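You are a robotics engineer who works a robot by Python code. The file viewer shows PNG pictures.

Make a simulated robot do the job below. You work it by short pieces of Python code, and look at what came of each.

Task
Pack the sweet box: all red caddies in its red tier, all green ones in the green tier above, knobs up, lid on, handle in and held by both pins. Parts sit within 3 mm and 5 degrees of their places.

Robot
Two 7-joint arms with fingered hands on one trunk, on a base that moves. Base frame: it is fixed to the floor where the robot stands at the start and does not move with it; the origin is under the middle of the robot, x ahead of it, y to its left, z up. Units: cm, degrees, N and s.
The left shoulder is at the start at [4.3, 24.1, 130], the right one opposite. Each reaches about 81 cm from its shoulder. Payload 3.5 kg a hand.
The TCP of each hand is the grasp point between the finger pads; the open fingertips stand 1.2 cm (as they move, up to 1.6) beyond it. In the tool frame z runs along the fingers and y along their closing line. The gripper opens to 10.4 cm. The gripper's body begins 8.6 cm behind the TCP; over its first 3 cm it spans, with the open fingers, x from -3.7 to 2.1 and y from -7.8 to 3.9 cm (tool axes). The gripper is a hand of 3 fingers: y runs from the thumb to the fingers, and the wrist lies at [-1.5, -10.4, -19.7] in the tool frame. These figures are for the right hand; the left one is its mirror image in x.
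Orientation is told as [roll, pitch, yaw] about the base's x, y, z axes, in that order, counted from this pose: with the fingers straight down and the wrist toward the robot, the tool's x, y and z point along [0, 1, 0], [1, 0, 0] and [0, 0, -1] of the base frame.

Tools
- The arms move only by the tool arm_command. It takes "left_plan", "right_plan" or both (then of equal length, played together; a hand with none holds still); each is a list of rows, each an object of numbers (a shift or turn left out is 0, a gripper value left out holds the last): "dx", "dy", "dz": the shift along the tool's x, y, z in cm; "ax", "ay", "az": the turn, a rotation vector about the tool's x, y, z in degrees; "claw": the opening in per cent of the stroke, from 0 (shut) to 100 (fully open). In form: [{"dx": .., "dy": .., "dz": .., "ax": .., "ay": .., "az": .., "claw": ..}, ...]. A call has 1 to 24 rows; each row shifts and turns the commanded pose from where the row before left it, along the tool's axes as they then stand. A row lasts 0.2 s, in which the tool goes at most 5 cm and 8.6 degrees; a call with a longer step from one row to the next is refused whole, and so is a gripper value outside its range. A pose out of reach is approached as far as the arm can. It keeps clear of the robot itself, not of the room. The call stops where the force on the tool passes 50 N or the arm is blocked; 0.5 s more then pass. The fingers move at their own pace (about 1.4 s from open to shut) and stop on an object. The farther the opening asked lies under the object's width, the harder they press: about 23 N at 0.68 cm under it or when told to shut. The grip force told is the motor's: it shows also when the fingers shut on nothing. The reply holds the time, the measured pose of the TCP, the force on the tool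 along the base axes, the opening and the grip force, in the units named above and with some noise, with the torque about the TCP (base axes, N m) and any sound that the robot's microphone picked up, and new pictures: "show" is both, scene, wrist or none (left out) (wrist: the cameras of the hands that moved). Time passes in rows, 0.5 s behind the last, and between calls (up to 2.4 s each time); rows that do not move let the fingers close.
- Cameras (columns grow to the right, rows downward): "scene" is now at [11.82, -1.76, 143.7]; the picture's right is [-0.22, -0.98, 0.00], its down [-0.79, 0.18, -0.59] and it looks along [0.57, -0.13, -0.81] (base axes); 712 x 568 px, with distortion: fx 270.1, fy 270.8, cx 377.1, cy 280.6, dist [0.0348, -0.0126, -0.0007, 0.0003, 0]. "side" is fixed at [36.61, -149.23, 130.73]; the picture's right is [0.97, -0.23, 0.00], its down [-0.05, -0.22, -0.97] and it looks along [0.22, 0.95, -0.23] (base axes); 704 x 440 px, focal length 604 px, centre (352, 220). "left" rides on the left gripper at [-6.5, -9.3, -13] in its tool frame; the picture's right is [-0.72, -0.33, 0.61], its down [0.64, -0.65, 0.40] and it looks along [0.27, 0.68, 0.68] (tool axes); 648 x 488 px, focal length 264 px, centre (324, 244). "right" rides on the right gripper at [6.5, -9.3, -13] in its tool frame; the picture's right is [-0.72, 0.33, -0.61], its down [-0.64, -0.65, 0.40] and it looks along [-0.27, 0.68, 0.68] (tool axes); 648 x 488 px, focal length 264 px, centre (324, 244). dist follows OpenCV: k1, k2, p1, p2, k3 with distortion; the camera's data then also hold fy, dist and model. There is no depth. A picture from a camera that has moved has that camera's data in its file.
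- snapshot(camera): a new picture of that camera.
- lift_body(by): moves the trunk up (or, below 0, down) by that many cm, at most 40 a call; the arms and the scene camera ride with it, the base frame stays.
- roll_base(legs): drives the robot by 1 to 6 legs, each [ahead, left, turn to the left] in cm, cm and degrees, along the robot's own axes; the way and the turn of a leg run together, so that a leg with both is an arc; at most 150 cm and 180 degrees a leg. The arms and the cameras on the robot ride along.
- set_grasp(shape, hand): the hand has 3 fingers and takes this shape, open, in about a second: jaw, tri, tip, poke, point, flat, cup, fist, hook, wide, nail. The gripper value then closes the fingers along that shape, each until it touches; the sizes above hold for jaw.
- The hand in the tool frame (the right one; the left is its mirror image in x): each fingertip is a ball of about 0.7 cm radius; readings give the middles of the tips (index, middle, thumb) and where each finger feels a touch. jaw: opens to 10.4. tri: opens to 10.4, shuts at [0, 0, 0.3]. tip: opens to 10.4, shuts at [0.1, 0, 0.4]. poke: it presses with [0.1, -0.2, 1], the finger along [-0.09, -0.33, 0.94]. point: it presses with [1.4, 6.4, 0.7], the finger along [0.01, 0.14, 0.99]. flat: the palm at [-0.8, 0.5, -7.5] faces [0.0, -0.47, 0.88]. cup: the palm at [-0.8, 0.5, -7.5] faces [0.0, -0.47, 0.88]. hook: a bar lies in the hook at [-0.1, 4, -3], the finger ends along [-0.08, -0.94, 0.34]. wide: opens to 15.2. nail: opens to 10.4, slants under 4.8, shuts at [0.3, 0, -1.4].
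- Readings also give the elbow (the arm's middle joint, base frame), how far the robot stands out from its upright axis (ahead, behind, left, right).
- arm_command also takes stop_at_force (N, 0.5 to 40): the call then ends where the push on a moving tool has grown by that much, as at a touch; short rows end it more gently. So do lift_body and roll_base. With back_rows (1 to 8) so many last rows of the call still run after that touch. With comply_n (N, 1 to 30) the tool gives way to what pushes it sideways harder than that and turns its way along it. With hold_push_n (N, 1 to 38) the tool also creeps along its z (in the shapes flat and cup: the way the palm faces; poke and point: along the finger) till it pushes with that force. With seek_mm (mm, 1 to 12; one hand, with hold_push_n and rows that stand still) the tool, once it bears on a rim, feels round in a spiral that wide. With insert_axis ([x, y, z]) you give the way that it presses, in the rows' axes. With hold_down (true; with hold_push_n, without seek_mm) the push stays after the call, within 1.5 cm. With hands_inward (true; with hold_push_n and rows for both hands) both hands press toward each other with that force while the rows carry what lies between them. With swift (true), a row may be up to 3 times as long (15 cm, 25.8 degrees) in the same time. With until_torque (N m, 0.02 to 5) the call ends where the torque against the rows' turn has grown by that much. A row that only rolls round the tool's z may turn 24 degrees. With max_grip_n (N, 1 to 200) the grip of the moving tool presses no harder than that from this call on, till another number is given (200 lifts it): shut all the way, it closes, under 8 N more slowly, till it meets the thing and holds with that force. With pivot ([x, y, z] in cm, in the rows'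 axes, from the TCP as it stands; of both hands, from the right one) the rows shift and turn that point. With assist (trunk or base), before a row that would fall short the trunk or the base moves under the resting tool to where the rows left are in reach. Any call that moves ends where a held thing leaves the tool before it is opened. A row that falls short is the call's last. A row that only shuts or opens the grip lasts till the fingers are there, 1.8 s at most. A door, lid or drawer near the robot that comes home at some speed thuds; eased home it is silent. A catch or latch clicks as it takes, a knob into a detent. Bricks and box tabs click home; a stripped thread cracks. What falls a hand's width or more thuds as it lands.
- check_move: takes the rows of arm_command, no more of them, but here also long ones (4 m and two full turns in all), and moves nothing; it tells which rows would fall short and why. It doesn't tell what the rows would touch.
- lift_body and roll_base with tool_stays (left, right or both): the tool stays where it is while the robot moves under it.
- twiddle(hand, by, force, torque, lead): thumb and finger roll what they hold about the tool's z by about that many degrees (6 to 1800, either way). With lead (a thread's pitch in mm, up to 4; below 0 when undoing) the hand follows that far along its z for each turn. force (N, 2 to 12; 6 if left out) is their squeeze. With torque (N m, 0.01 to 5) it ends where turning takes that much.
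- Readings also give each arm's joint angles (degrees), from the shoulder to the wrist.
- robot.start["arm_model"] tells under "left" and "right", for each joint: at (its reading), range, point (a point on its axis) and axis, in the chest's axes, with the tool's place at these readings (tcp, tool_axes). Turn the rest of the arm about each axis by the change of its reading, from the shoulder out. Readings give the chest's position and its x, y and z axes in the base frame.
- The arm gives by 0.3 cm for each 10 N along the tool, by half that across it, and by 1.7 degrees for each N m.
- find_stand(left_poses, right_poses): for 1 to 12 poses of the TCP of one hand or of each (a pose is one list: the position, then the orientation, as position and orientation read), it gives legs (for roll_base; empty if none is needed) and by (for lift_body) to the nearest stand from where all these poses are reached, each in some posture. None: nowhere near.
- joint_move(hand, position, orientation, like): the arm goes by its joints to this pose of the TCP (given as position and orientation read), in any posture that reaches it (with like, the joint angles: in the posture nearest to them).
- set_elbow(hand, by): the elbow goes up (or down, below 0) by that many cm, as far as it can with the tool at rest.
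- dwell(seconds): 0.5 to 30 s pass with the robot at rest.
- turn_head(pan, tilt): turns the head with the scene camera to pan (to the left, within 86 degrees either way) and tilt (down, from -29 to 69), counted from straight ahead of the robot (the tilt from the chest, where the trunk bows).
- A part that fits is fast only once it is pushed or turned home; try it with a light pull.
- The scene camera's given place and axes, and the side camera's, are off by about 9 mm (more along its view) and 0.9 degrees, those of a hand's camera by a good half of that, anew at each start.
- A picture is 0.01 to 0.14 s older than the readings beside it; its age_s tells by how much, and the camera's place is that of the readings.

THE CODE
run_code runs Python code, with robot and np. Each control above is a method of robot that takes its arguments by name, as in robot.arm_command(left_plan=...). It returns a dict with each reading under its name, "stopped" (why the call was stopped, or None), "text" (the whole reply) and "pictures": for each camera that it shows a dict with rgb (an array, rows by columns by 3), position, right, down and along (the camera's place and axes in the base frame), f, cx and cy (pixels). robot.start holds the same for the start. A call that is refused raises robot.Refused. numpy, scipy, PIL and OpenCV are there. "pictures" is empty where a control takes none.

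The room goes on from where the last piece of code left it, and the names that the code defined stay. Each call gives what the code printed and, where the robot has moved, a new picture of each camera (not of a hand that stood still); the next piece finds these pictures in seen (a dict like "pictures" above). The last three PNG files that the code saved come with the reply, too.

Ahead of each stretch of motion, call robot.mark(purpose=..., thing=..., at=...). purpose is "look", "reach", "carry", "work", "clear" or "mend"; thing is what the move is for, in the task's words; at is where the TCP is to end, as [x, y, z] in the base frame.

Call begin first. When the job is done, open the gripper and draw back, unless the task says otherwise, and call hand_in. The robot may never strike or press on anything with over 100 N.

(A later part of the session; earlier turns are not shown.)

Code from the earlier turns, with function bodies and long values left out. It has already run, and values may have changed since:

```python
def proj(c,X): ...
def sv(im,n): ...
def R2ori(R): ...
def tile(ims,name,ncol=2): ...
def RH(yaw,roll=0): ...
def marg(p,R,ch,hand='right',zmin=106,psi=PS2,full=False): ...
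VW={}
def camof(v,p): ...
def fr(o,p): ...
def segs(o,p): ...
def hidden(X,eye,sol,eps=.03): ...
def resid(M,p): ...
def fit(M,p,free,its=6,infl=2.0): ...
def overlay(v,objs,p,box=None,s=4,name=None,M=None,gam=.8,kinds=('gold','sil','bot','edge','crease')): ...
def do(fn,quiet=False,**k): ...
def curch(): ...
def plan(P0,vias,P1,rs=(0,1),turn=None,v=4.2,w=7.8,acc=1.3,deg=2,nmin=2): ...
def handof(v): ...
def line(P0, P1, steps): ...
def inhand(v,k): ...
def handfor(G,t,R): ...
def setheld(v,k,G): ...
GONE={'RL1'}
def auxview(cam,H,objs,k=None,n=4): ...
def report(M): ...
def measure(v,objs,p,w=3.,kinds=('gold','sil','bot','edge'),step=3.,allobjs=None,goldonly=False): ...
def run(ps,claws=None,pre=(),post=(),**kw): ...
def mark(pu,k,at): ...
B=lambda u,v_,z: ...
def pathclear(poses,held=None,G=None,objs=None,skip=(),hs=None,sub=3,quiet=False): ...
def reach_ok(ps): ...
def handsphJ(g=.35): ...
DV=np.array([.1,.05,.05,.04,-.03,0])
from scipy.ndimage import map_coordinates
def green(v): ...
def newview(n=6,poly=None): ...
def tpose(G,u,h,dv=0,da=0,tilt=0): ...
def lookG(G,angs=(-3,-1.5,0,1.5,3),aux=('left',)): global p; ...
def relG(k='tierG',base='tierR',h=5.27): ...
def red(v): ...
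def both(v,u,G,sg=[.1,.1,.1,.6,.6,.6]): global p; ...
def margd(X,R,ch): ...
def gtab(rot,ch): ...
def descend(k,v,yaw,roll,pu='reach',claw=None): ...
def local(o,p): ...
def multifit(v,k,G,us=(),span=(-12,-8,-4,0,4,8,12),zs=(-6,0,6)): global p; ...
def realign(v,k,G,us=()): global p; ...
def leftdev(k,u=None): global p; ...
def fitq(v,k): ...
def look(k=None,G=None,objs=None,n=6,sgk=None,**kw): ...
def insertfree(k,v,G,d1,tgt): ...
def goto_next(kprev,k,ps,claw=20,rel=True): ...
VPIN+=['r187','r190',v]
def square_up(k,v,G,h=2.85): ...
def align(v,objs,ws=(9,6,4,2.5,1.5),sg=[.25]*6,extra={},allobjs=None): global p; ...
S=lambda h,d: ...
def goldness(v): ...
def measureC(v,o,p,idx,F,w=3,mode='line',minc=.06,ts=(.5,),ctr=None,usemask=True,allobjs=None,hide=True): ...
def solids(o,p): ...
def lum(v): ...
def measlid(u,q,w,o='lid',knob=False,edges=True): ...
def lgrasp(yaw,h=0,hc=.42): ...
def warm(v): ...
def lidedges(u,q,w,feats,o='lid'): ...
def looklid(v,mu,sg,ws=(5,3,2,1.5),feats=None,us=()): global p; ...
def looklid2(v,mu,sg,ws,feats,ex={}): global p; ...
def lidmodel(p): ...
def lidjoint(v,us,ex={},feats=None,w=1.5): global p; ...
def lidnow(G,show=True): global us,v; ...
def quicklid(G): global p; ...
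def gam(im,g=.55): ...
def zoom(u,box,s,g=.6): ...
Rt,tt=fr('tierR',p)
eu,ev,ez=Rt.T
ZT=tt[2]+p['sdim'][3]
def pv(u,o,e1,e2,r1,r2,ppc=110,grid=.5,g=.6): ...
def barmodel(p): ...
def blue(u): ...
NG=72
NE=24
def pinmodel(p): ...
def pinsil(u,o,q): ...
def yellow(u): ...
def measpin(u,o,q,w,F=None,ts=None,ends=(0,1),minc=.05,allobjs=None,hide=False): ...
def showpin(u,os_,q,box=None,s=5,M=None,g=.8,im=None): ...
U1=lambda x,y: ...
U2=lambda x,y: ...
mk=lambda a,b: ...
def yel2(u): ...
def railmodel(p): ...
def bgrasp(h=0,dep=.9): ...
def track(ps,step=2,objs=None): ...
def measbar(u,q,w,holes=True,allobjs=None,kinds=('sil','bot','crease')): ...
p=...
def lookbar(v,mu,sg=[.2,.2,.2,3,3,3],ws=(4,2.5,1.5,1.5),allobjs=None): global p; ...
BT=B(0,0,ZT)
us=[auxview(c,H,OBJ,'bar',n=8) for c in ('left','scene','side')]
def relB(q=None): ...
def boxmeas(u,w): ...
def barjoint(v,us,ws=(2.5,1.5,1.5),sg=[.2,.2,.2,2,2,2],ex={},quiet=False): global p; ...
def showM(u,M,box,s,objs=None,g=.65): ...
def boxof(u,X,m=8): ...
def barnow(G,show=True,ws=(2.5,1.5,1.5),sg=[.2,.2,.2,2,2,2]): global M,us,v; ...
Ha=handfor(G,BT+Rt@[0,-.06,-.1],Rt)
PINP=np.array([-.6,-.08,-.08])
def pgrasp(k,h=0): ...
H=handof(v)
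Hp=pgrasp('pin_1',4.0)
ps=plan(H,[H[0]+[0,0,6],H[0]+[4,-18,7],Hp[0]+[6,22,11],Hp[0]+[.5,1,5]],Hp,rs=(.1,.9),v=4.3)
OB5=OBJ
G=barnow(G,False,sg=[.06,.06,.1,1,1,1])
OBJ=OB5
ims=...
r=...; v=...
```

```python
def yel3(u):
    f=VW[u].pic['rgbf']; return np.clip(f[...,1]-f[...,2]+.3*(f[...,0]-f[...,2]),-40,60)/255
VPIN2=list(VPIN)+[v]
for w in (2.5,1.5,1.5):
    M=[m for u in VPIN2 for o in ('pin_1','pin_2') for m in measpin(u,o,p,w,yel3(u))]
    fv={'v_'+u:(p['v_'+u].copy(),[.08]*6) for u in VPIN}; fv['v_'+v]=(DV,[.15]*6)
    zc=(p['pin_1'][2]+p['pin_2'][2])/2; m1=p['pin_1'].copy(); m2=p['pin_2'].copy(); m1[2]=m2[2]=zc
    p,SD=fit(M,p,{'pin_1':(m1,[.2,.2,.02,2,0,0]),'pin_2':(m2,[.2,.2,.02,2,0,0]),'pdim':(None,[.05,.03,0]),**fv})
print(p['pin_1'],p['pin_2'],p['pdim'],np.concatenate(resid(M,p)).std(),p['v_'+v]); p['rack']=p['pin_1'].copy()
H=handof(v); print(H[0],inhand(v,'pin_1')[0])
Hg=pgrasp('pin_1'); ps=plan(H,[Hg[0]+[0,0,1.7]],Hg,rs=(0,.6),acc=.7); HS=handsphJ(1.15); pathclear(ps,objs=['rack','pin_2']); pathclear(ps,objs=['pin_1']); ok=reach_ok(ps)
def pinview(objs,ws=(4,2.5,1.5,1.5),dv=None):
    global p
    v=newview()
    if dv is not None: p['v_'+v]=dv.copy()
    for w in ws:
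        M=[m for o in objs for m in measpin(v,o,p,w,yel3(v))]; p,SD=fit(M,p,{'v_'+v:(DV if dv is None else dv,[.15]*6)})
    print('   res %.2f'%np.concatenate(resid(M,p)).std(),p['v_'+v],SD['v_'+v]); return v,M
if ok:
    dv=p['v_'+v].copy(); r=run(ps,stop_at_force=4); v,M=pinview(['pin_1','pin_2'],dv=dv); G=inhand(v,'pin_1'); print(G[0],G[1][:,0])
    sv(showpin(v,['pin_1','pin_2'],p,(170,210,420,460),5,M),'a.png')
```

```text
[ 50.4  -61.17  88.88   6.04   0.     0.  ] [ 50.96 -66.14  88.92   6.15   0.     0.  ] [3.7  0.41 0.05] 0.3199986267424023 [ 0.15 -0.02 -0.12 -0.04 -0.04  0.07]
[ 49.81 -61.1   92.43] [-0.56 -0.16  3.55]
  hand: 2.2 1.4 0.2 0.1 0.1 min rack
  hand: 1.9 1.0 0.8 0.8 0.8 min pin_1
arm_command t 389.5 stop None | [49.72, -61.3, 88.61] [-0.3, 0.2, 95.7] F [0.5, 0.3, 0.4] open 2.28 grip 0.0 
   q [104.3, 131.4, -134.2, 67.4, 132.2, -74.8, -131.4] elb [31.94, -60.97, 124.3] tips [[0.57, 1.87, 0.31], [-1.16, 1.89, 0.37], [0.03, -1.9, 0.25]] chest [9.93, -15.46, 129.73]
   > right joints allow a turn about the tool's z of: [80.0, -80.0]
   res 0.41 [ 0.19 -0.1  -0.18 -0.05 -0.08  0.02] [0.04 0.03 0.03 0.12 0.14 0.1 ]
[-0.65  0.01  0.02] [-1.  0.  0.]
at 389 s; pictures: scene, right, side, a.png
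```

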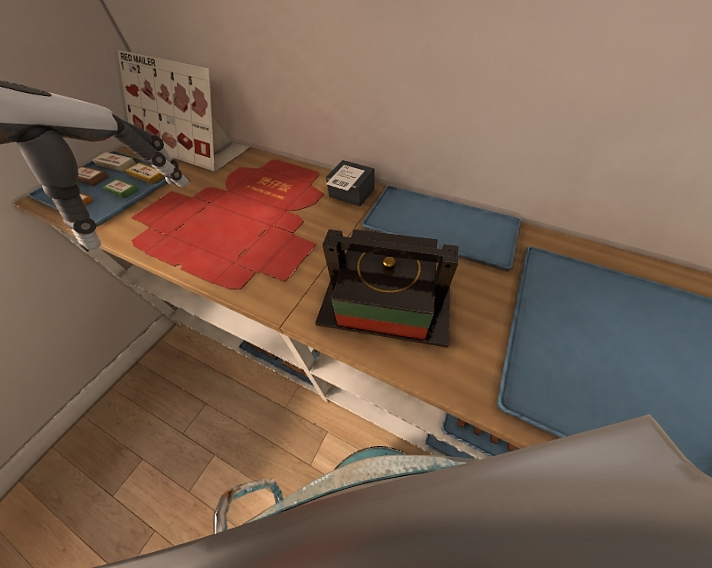

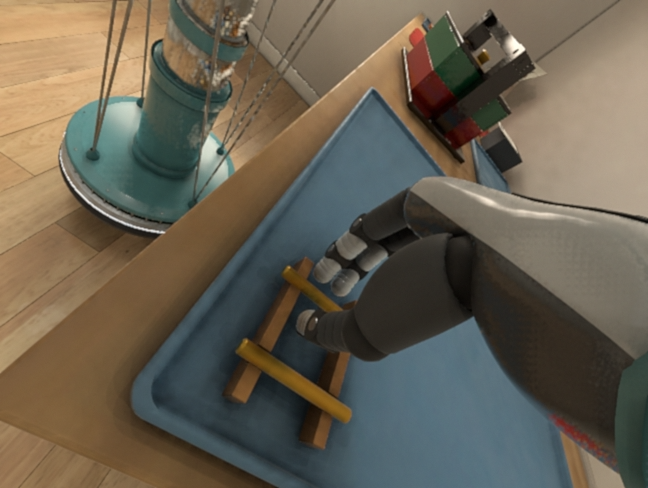

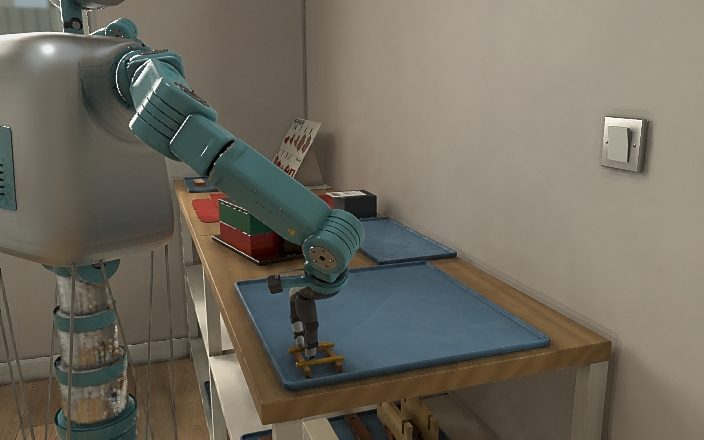

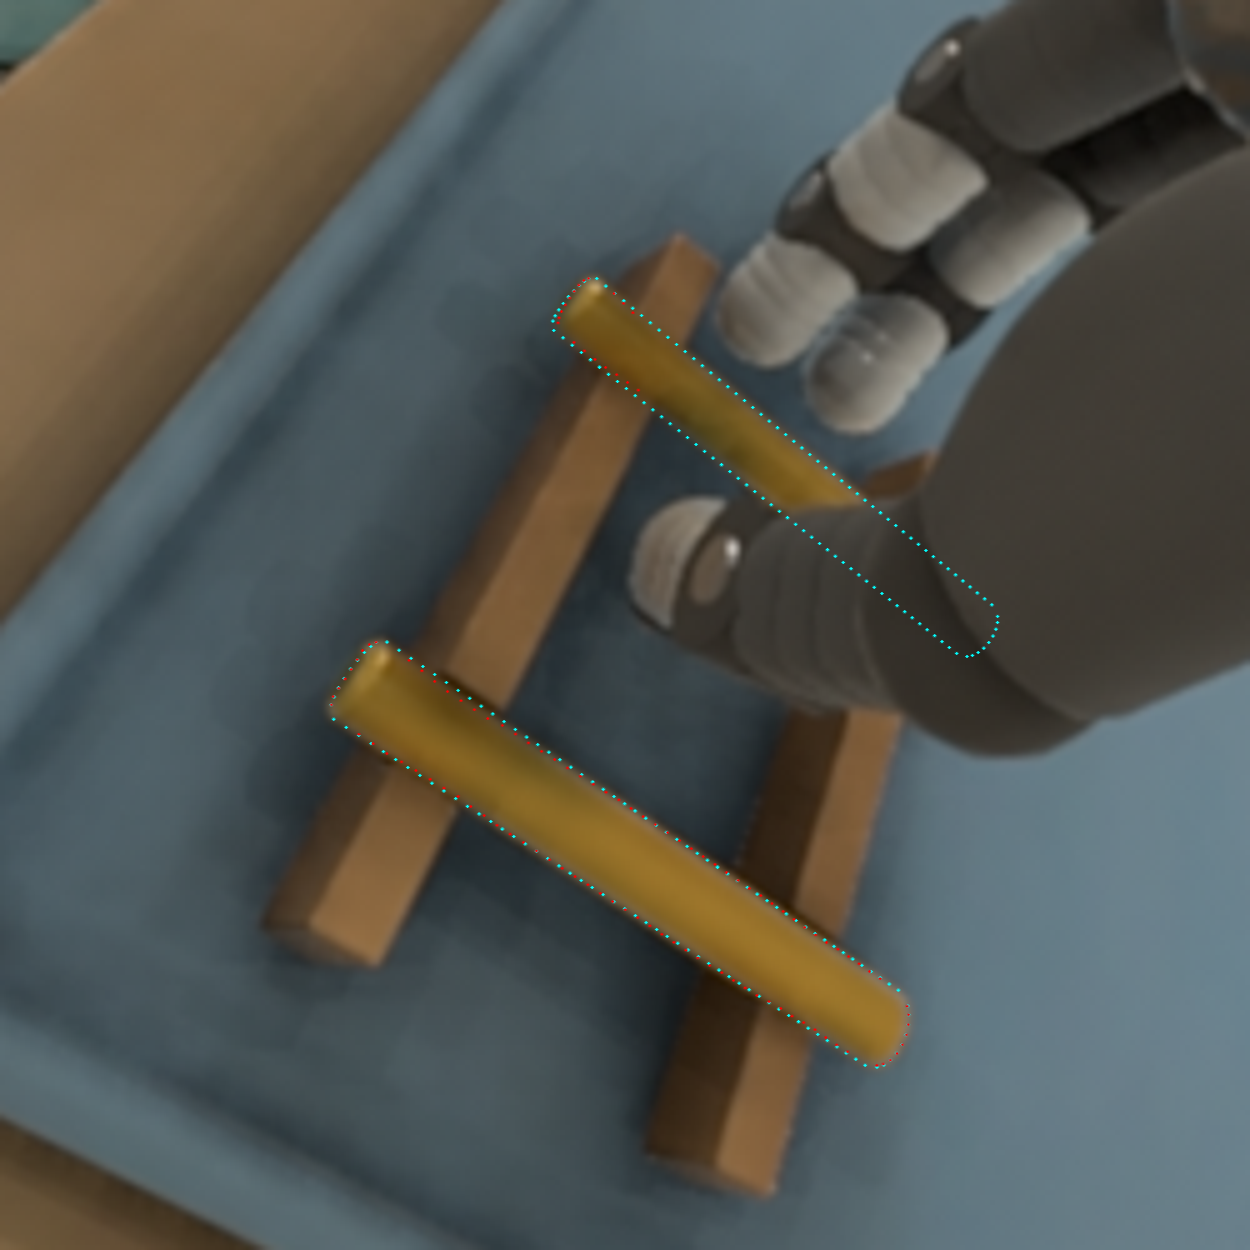

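```python
dv=p['v_'+v].copy()
r=do('arm_command',right_plan=[{'dz':.1,'dy':.07},{'claw':0}],max_grip_n=12)
v,M=pinview(['pin_2'],dv=dv); H=handof(v); p['pin_1@0']=p['pin_1'].copy(); p['pin_2@0']=p['pin_2'].copy()
print(inhand(v,'pin_1')[0])
sv(showpin(v,['pin_1','pin_2'],p,(250,230,400,360),9),'a.png')
```

```text
arm_command t 391.0 stop None | [49.75, -61.27, 88.56] [-0.1, 0.2, 95.9] F [0.6, -1.0, 0.6] open 0.31 grip 12.1 
   q [104.3, 131.4, -134.3, 67.4, 132.1, -74.8, -131.4] elb [31.62, -60.89, 124.53] tips [[0.58, 0.96, 0.39], [-1.09, 1.01, 0.34], [-0.07, -0.79, 0.27]] chest [9.93, -15.38, 129.91]
   > right_touch: [[0.62, 0.53, 0.23], [-1.15, 0.5, 0.35], [0.0, -0.23, 0.36]]
   > right joints allow a turn about the tool's z of: [80.0, -80.0]
   res 0.37 [ 0.22 -0.13 -0.18 -0.03 -0.09  0.03] [0.04 0.03 0.04 0.13 0.14 0.11]
[-0.62 -0.03 -0.01]
at 391 s; pictures: scene, right, side, a.png
```

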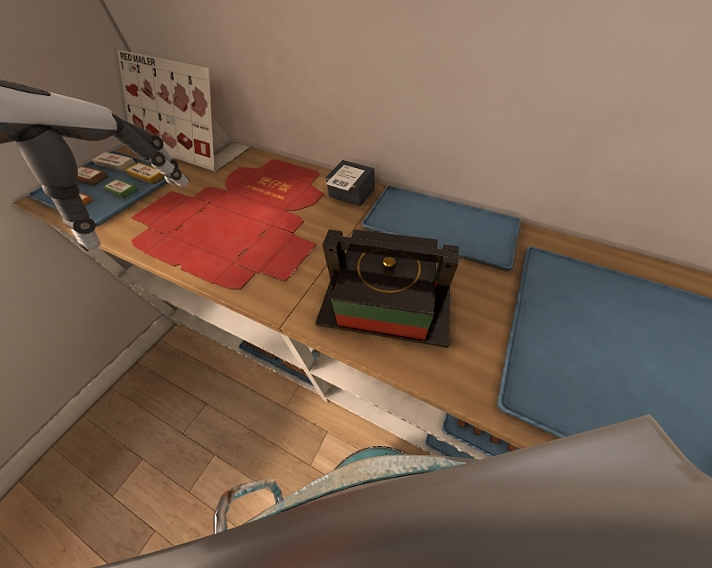

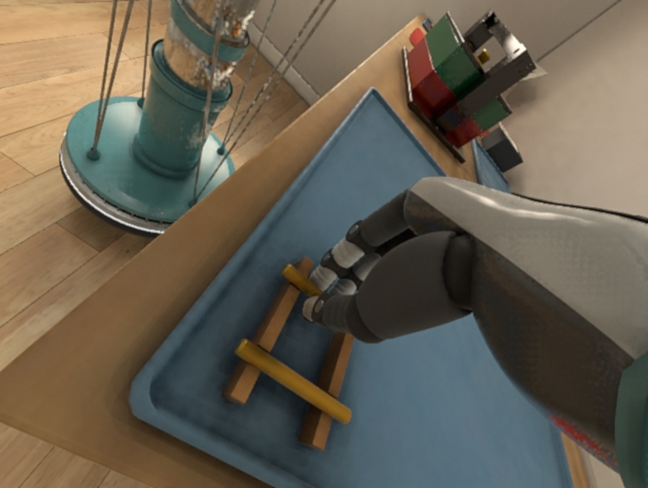

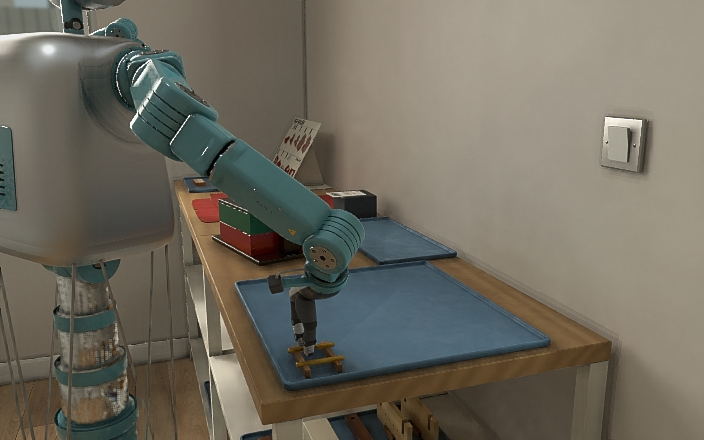

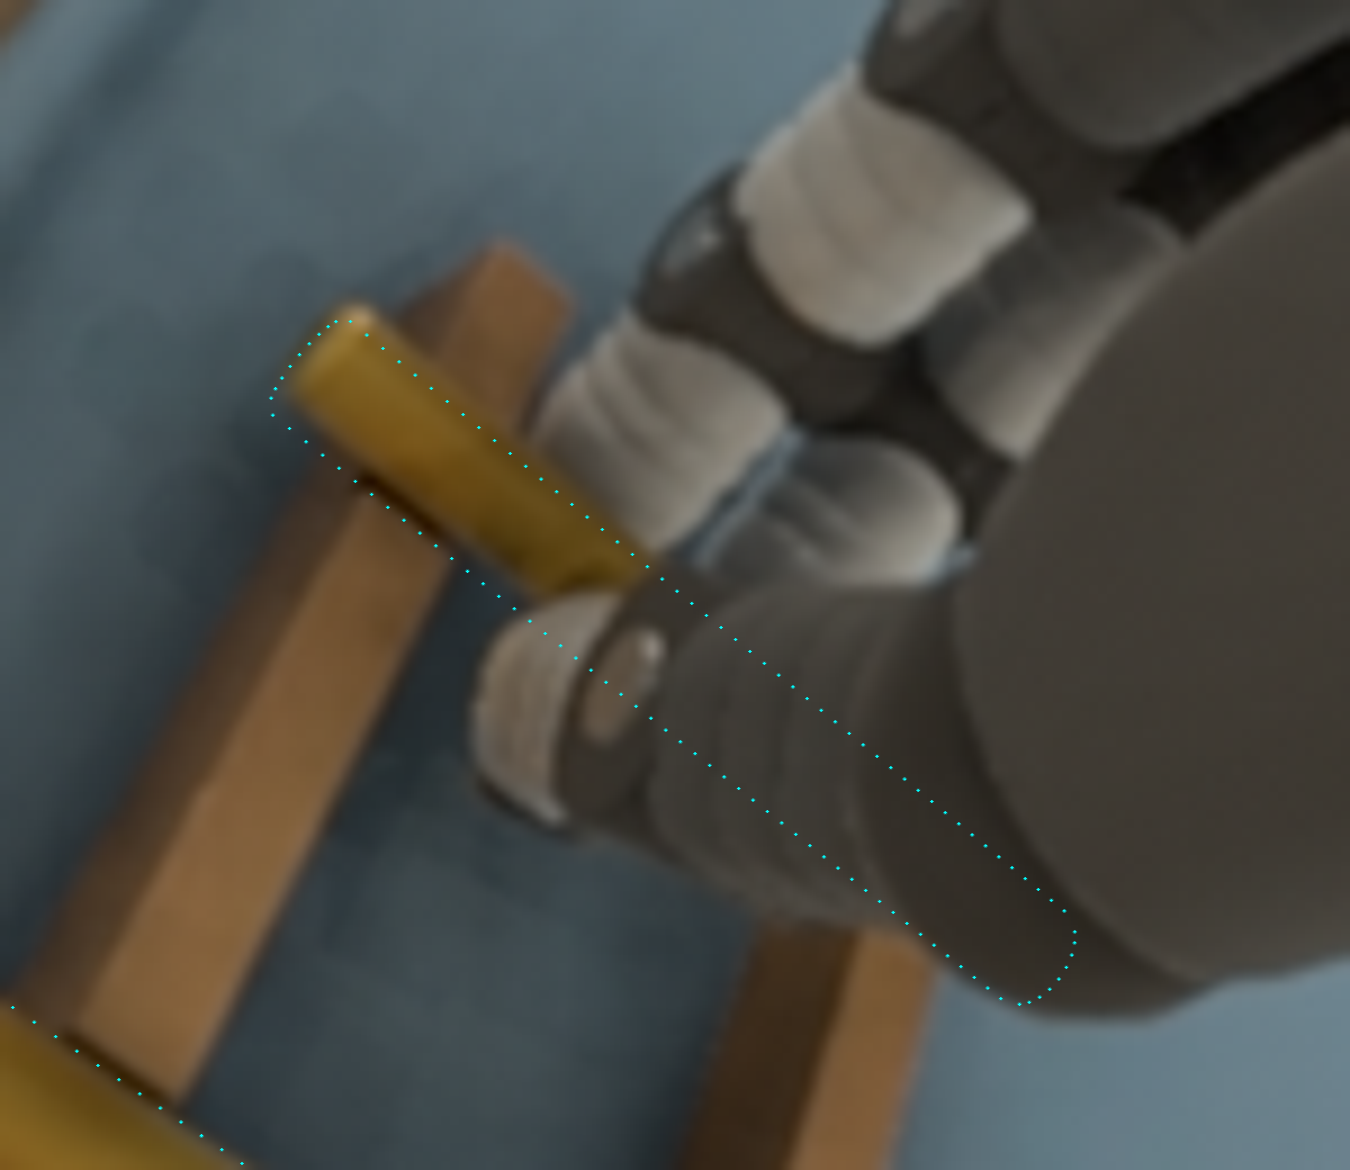

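```python
GONE.add('pin_1'); G=(np.array([-.62,.13,-.03]),inhand(v,'pin_1')[1]); setheld(v,'pin_1',G); H=handof(v)
HV=11.1; ZH=ZT-1.05; PL_=p['pdim'][0]
def pinat(side,tipu): return B(tipu-PL_,side*HV,ZH)
Hh=handfor(G,pinat(1,-2.16-1.2),Rt); print(Hh[0],R2ori(Hh[1]))
ps=plan(H,[H[0]+[.3,.5,9],H[0]+[3,20,16.5],B(-9.5,-12,106),B(-9.5,9,105.2)],Hh,rs=(.1,.8),v=4.3,acc=1.0); print(len(ps))
HS=handsphJ(.15); cl=pathclear(ps,'pin_1',G); ok=reach_ok(ps); print([int(marg(*x,curch())) for x in ps]); print(np.round([x[0] for x in ps],1)[::3])
```

```text
[ 39.21  14.32 104.56] [ -0.18   0.16 110.75]
26
  hand: 0.1 0.2 0.8 3.1 5.6 8.5 11.0 12.5 13.7 16.0 19.0 16.3 12.3 8.3 6.1 5.4 5.3 5.1 5.0 5.1 4.7 4.4 3.9 3.3 3.0 min rack
  held: -0.2 0.3 1.7 3.9 6.8 9.5 11.8 13.3 14.4 17.6 21.3 17.3 15.5 11.5 7.7 4.0 3.6 3.3 3.2 4.3 4.2 2.6 2.1 1.5 1.2 min rack
[15, 15, 14, 12, 10, 9, 10, 11, 11, 13, 17, 12, 8, 5, 3, 3, 4, 6, 9, 13, 18, 24, 30, 35, 38, 40]
[[ 49.8 -61.2  88.9]
 [ 50.  -60.4  92.9]
 [ 51.2 -52.7 100.9]
 [ 51.7 -40.8 104.3]
 [ 50.1 -28.6 105.6]
 [ 47.5 -16.5 105.8]
 [ 44.2  -4.5 105.8]
 [ 40.2   7.1 105.3]
 [ 39.1  13.9 104.7]]
at 391 s; pictures: scene, side
```

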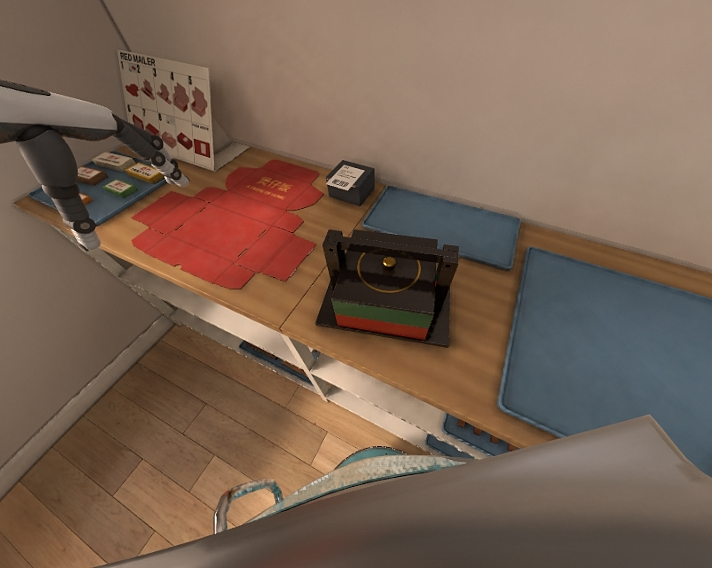

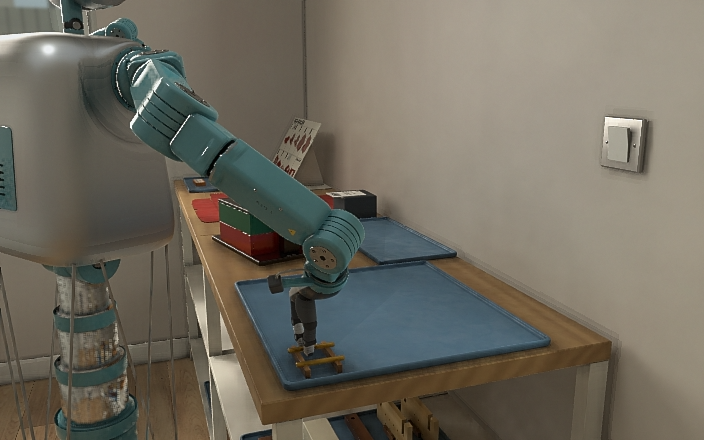

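```python
ps=plan(H,[H[0]+[0,.2,7],H[0]+[4,20,12.5],B(-9.3,-13,103.8),B(-9.5,9,104.8)],Hh,rs=(.1,.8),v=4.3,acc=1.0); print(len(ps))
cl=pathclear(ps,'pin_1',G); ok=reach_ok(ps); print([int(marg(*x,curch())) for x in ps])
if ok and cl[3:].min()>1.1:
    mark('carry','first pin',handfor(G,pinat(1,.2),Rt)[0]); r=run(ps,post=[{}])
    v=newview(); setheld(v,'pin_1',G); H=handof(v); OBJ=['tierR','stand','tierG','lid','bar','pin_1']
    us=[auxview(c,H,OBJ,'pin_1',n=10) for c in ('left','scene','side')]
    PX=lambda s:[B(a,s*11.1+b,ZH+z) for a in (-12,2.5) for b in (-2.5,2.5) for z in (-2,2)]
    def showP(u,k,s,sc,M=None,g=.7,box=None):
        box=box or boxof(u,PX(s),4); return showpin(u,[k],p,box,sc,M,im=overlay(u,[o for o in OBJ if not o.startswith('pin')],p,box,sc,kinds=('sil','bot','crease'),gam=g))
    sv(showP(v,'pin_1',1,6),'a.png'); sv(showP(us[0],'pin_1',1,8),'b.png'); tile([showP(us[1],'pin_1',1,12),showP(us[2],'pin_1',1,12)],'c.png',2)
```

```text
25
  hand: 0.1 0.2 0.9 3.1 5.6 7.7 9.0 10.8 13.9 17.1 16.3 13.4 9.2 5.4 5.1 3.3 3.3 3.5 3.7 3.9 4.1 3.9 3.3 3.0 min rack
  held: -0.2 0.3 1.8 4.0 6.5 8.5 9.8 12.3 16.4 20.5 18.5 14.4 12.5 8.6 4.5 3.4 3.1 3.1 4.1 4.0 2.7 2.1 1.5 1.2 min rack
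[15, 15, 14, 12, 10, 11, 14, 14, 15, 18, 16, 12, 8, 6, 5, 5, 7, 10, 14, 18, 24, 30, 35, 38, 40]
arm_command t 396.7 stop None | [38.85, 14.2, 103.96] [-0.3, 0.3, 111.2] F [-0.4, 0.0, -0.8] open 0.24 grip 12.1 
   q [81.1, 26.8, -85.7, 104.3, 71.6, -55.3, 11.6] elb [55.47, -20.08, 123.93] tips [[0.64, 1.15, 0.39], [-1.09, 1.01, 0.34], [0.11, -0.76, 0.3]] chest [9.93, -15.4, 129.9]
   > right_touch: [[0.66, 0.55, 0.4], [-1.1, 0.54, 0.41], [0.03, -0.21, 0.23]]
   > right joints allow a turn about the tool's z of: [170.0, -160.0]
at 397 s; pictures: scene, right, side, a.png, b.png, c.png
```

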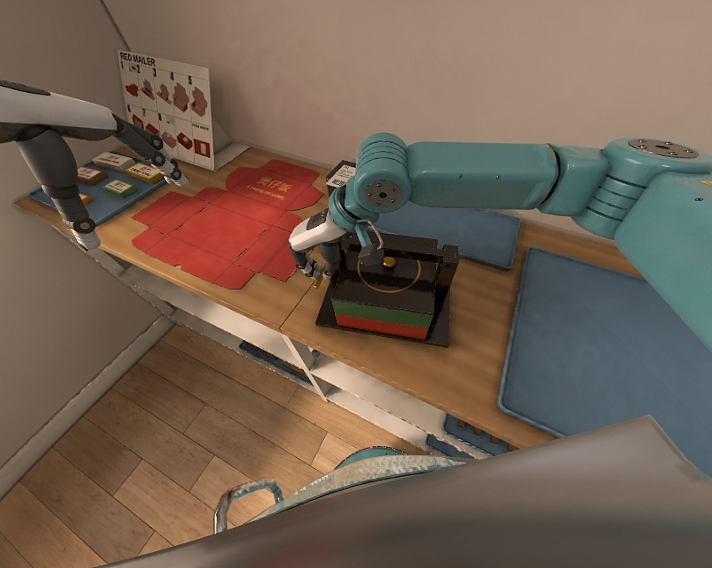

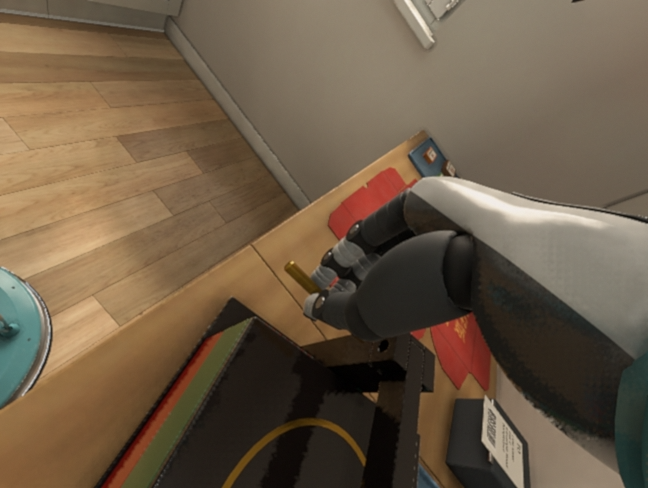

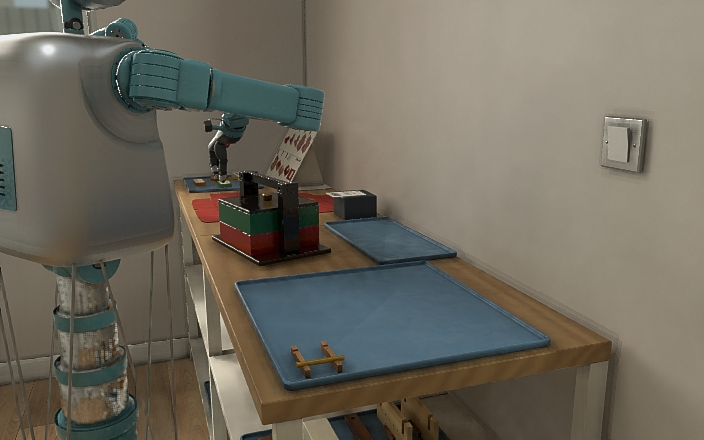

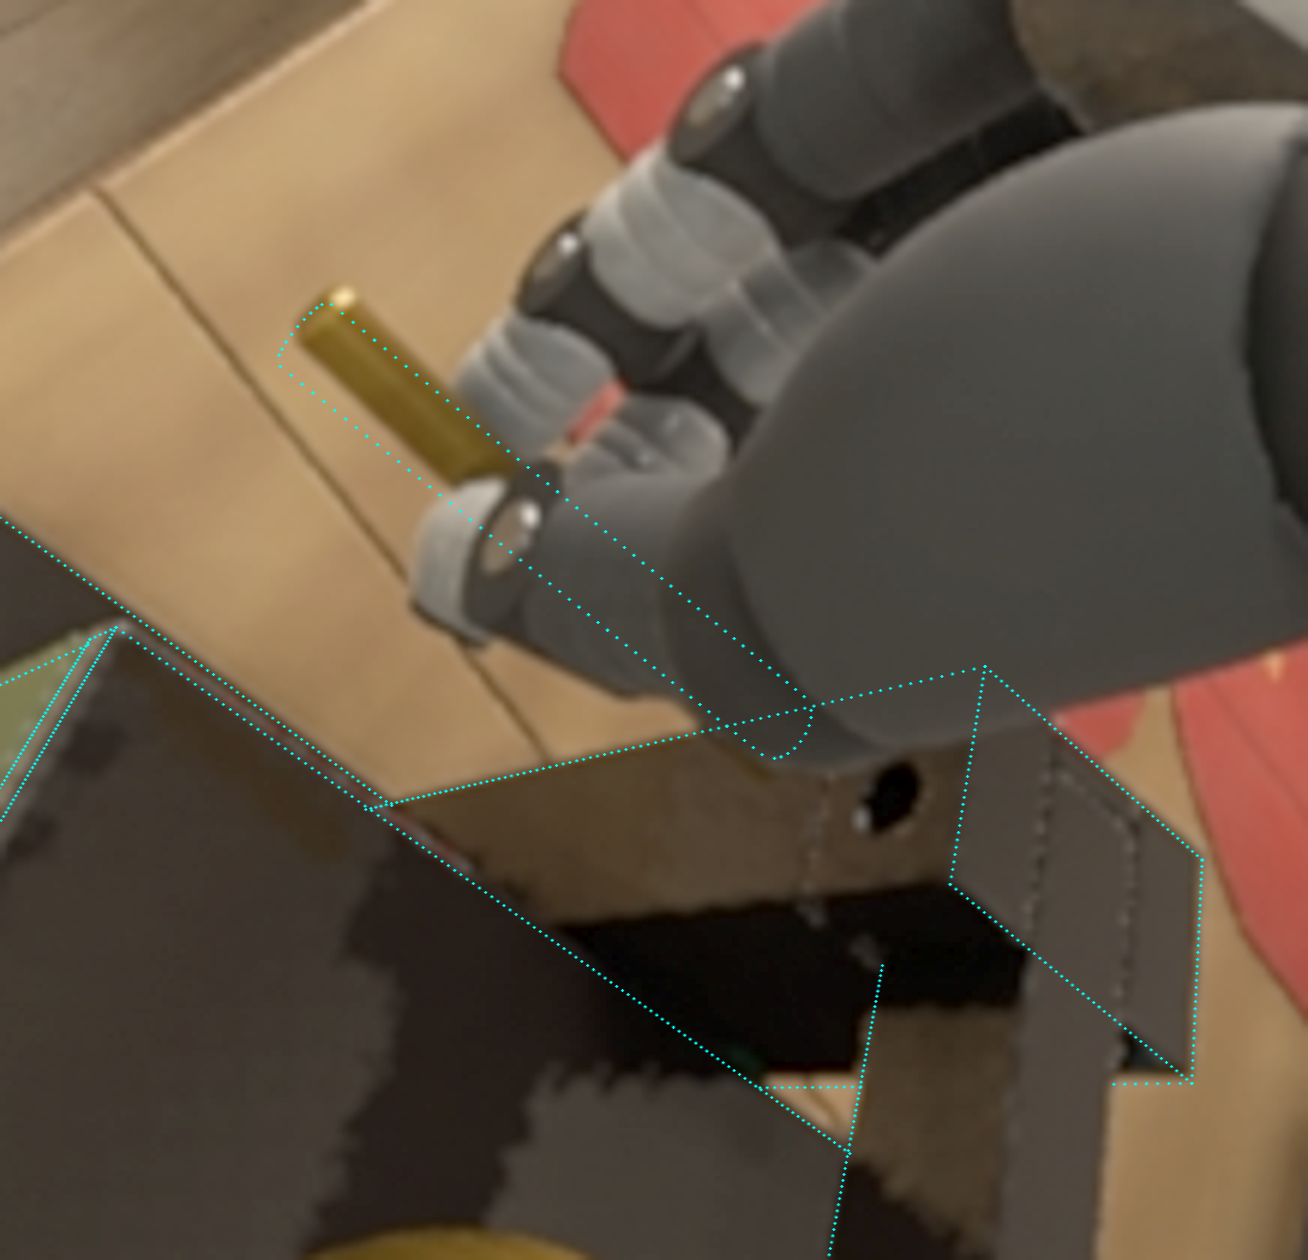

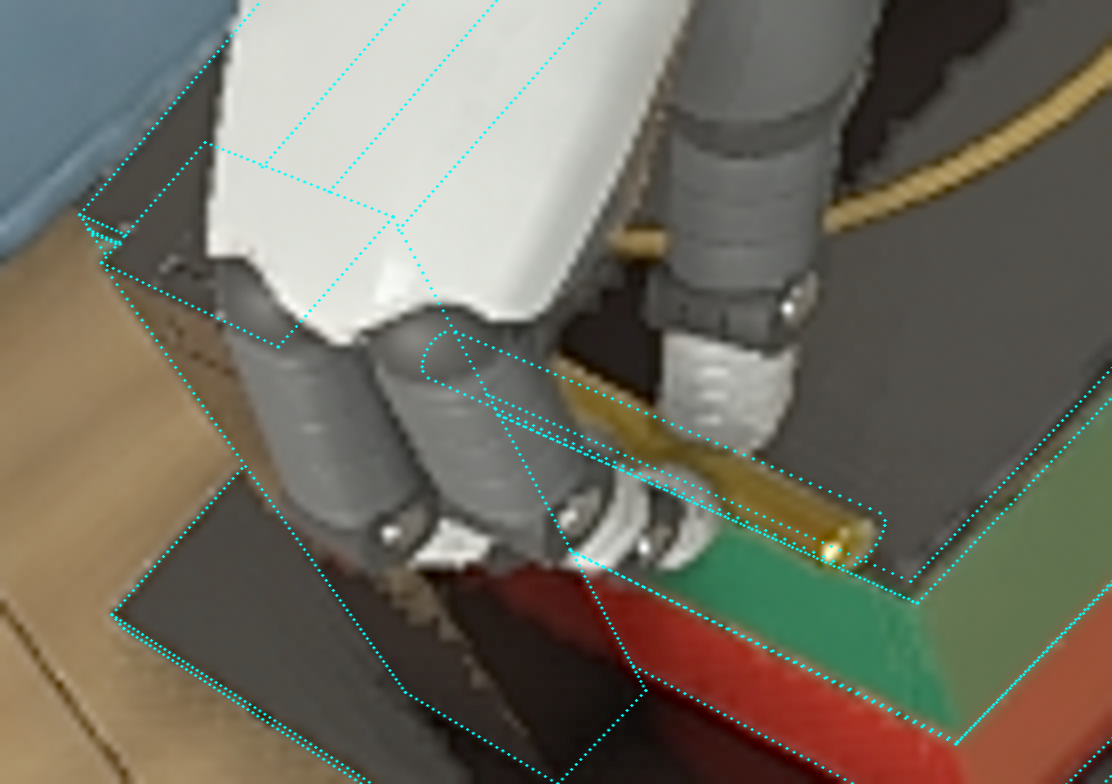

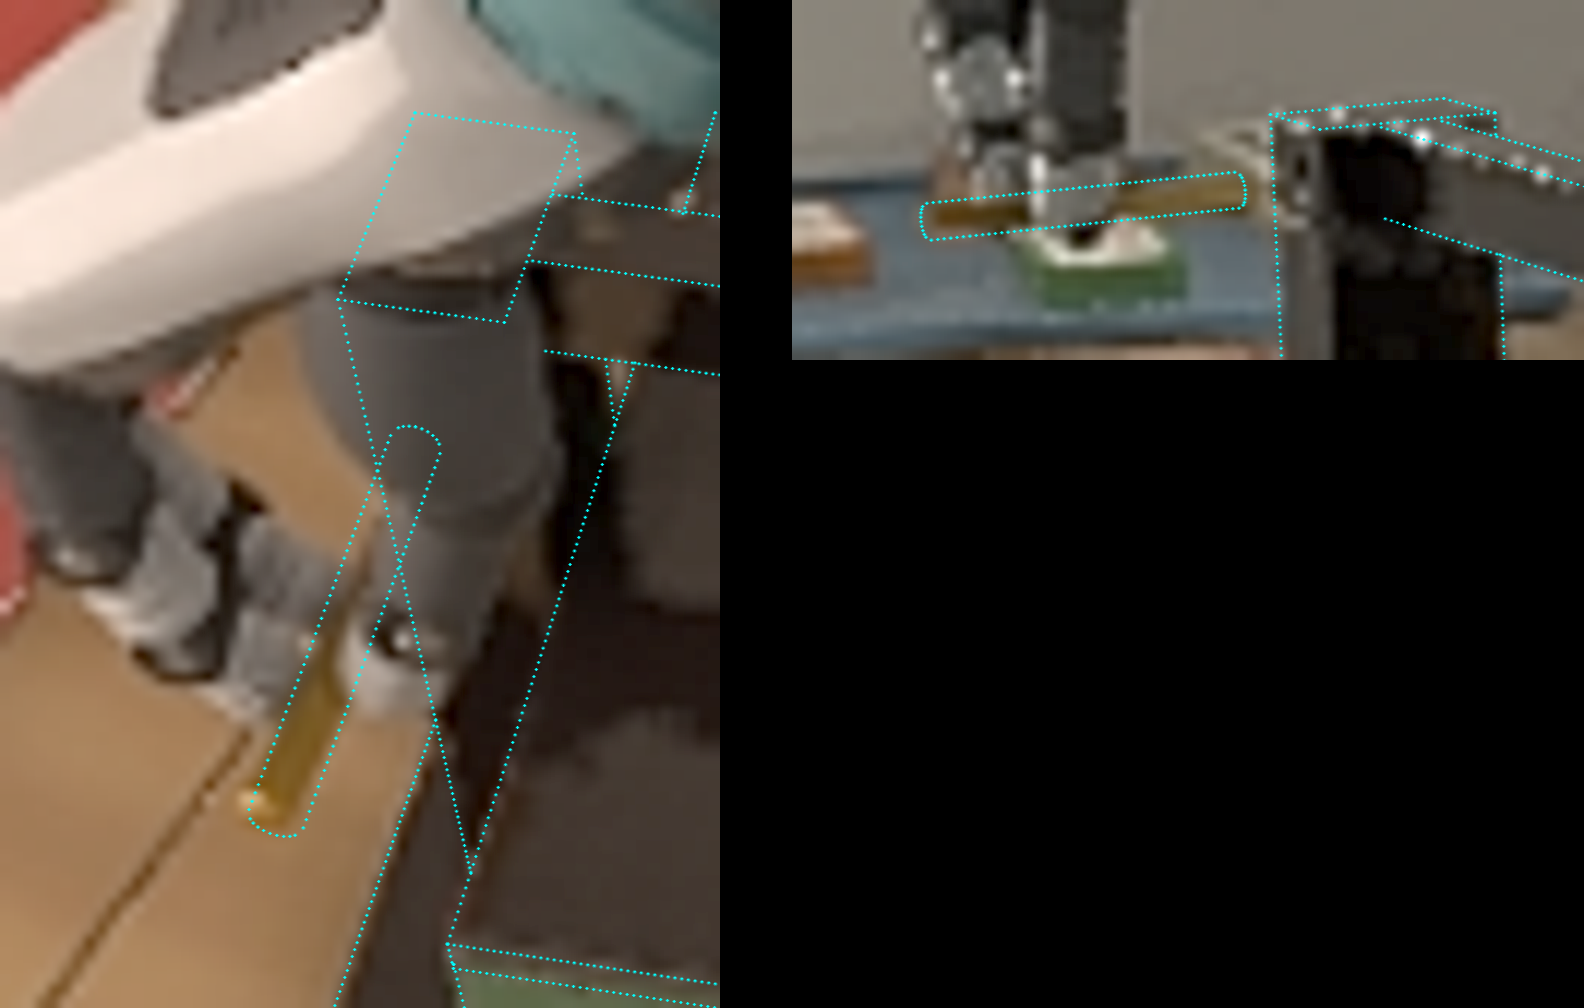

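```python
def edgeC(u,o,q,idx,ts,ctr,w,inside=1.6,smin=.5,cmin=12):
    V=VW[u]; c=camof(u,q); S=segs(o,q); I=np.repeat(idx,len(ts)); T=np.tile(ts,len(idx)); X=S[I,0]+(S[I,1]-S[I,0])*T[:,None]
    x=proj(c,X); d=proj(c,X+(S[I,1]-S[I,0])*1e-3)-x; d/=np.linalg.norm(d,axis=1)[:,None]; n=np.c_[d[:,1],-d[:,0]]
    n*=np.sign(((x-proj(c,ctr))*n).sum(1))[:,None]; s=np.arange(-w-3,w+3.01,.25); P_=x[:,None]+n[:,None]*s[None,:,None]-.5
    F=V.pic['rgbf']; f=np.stack([map_coordinates(F[...,k],[P_[...,1],P_[...,0]],order=1,mode='nearest') for k in range(3)],-1)
    hid=hidden(X,c['t'],[x_ for b in OBJ if not b.startswith('pin') for x_ in solids(b,q)])
    g=np.linalg.norm((f[:,6:]-f[:,:-6])*[.8,.8,1.4],axis=-1); sm=s[3:-3]; out=[]
    for j in np.where(~hid)[0]:
        m=np.where(abs(sm)<=w,g[j],-1).argmax()
        if g[j,m]<cmin or m in(0,len(sm)-1) or g[j,m]<g[j,m-1] or g[j,m]<g[j,m+1]: continue
        ww=np.clip(g[j]-.5*g[j,m],0,None)*(abs(sm-sm[m])<1.6); e=(ww*sm).sum()/ww.sum()
        ci=np.array([np.interp(e-inside,s,f[j,:,k]) for k in range(3)]); co=np.array([np.interp(e+2,s,f[j,:,k]) for k in range(3)])
        si=1-ci[2]/ci[0]; so=1-co[2]/max(co[0],co[1])
        if si<smin or not .6<ci[1]/ci[0]<.98: continue
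        if so>si-.08 and .6<co[1]/co[0]<.98: continue
        out.append((I[j],T[j],*(x[j]+n[j]*e),*n[j],np.clip(12/g[j,m],.25,1)))
    if not out: return []
    A=np.array(out); return [dict(v=u,o=o,I=A[:,0].astype(int),T=A[:,1],uv=A[:,2:4],n=A[:,4:6],sig=A[:,6],K=np.array(['sil']*len(A)))]
def measpin2(u,o,q,w,ends=(0,1),tr=((.03,.97),)):
    gi,ei=pinsil(u,o,q); R,t=fr(o,q); c=camof(u,q); Lp=np.linalg.norm(np.diff(proj(c,segs(o,q)[gi[0]]),axis=0)); cam=VW[u].cam
    ts=np.linspace(0,1,int(Lp/1.5)+2); ts=ts[np.any([(ts>=a)&(ts<=b) for a,b in tr],0)]; kw=dict(inside=1.8 if cam in('right','left') else 1.4,smin=.52 if cam!='side' else .42); M=[]
    for i in gi: M+=edgeC(u,o,q,np.array([i]),ts,t,w,**kw)
    for k in ends:
        e=ei[(ei-12-NG)//NE==k]
        if cam!='right': e=e[::3]
        if len(e): M+=edgeC(u,o,q,e,(.5,),t+R[:,0]*(2*k-1)*(q['pdim'][0]-1),w,**kw)
    return M
def relP(k,side,q=None):
    q=q or p; R,t=fr(k,q); a=Rt.T@R[:,0]; tip=Rt.T@(t+R[:,0]*q['pdim'][0]-B(0,side*HV,ZH)); c_=Rt.T@(t-B(0,side*HV,ZH))
    return 'tip %s centre %s yaw %.2f pitch(up) %.2f'%(np.round(tip,3),np.round(c_,3),np.degrees(np.arctan2(a[1],a[0])),np.degrees(np.arcsin(a[2])))
def boxmeas2(u,w): return boxmeas(u,w)+measure(u,['bar'],p,w,kinds=('sil','bot'),allobjs=OBJ)
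def pinjoint(k,side,v,us,ws=(3,2,1.5,1.5),sg=[.3,.3,.3,4,4,4],ex={},tr={},ends={},first=True):
    global p
    if first:
        G=inhand(v,k)
        for w in (3,2,1.5):
            M=boxmeas2(v,w); p,SD=fit(M,p,{'v_'+v:(DV,[.15]*6)})
        setheld(v,k,G)
    mu=p[k].copy()
    for w in ws:
        M=[];fv={}
        for u in [v,*us]:
            cam=VW[u].cam; M+=boxmeas2(u,1.5)+measpin2(u,k,p,w if cam in('right','left') else min(w,1.5),ends.get(cam,(0,)),tr.get(cam,((.03,.97),))); fv['v_'+u]=(DV if u==v else np.zeros(6),[.15]*6)
        p,SD=fit(M,p,{k:(mu,sg),**fv,**ex})
    report([m for m in M if m['o']==k]); G=inhand(v,k); print('   sd',SD[k],'in hand',G[0],np.round(np.degrees(G[1][1:,0]),2),'dv',p['v_'+v],'\n  ',relP(k,side)); return G,M
k='pin_1'; p[k][3]-=4; p[k][:3]+=Rt@[0,.06,0]
G,M=pinjoint(k,1,v,us)
def show4(k,s,M):
    sv(showP(v,k,s,7,M,box=(270,245,440,400)),'a.png'); sv(showP(us[0],k,s,8,M),'b.png'); tile([showP(us[1],k,s,12,M),showP(us[2],k,s,12,M)],'c.png',2)
show4(k,1,M)
```

```text
r320/pin_1:24+0g/0.89 r320/pin_1:21+0g/0.37 r320/pin_1:6+0g/0.11 lx321/pin_1:14+0g/0.44 lx321/pin_1:23+0g/0.13 lx321/pin_1:3+0g/0.13 sx322/pin_1:8+0g/0.41 sx322/pin_1:9+0g/0.11 sx322/pin_1:3+0g/0.03 sx323/pin_1:7+0g/0.72 sx323/pin_1:11+0g/0.34 sx323/pin_1:3+0g/1.03
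   sd [0.02 0.03 0.03 0.39 3.84 1.26] in hand [-0.57  0.08 -0.03] [-4.96  1.86] dv [ 0.11  0.1   0.05 -0.02 -0.05  0.02] 
   tip [-3.69 -0.3  -0.48] centre [-7.38  0.01 -0.38] yaw -4.90 pitch(up) -1.56
at 397 s; pictures: a.png, b.png, c.png
```

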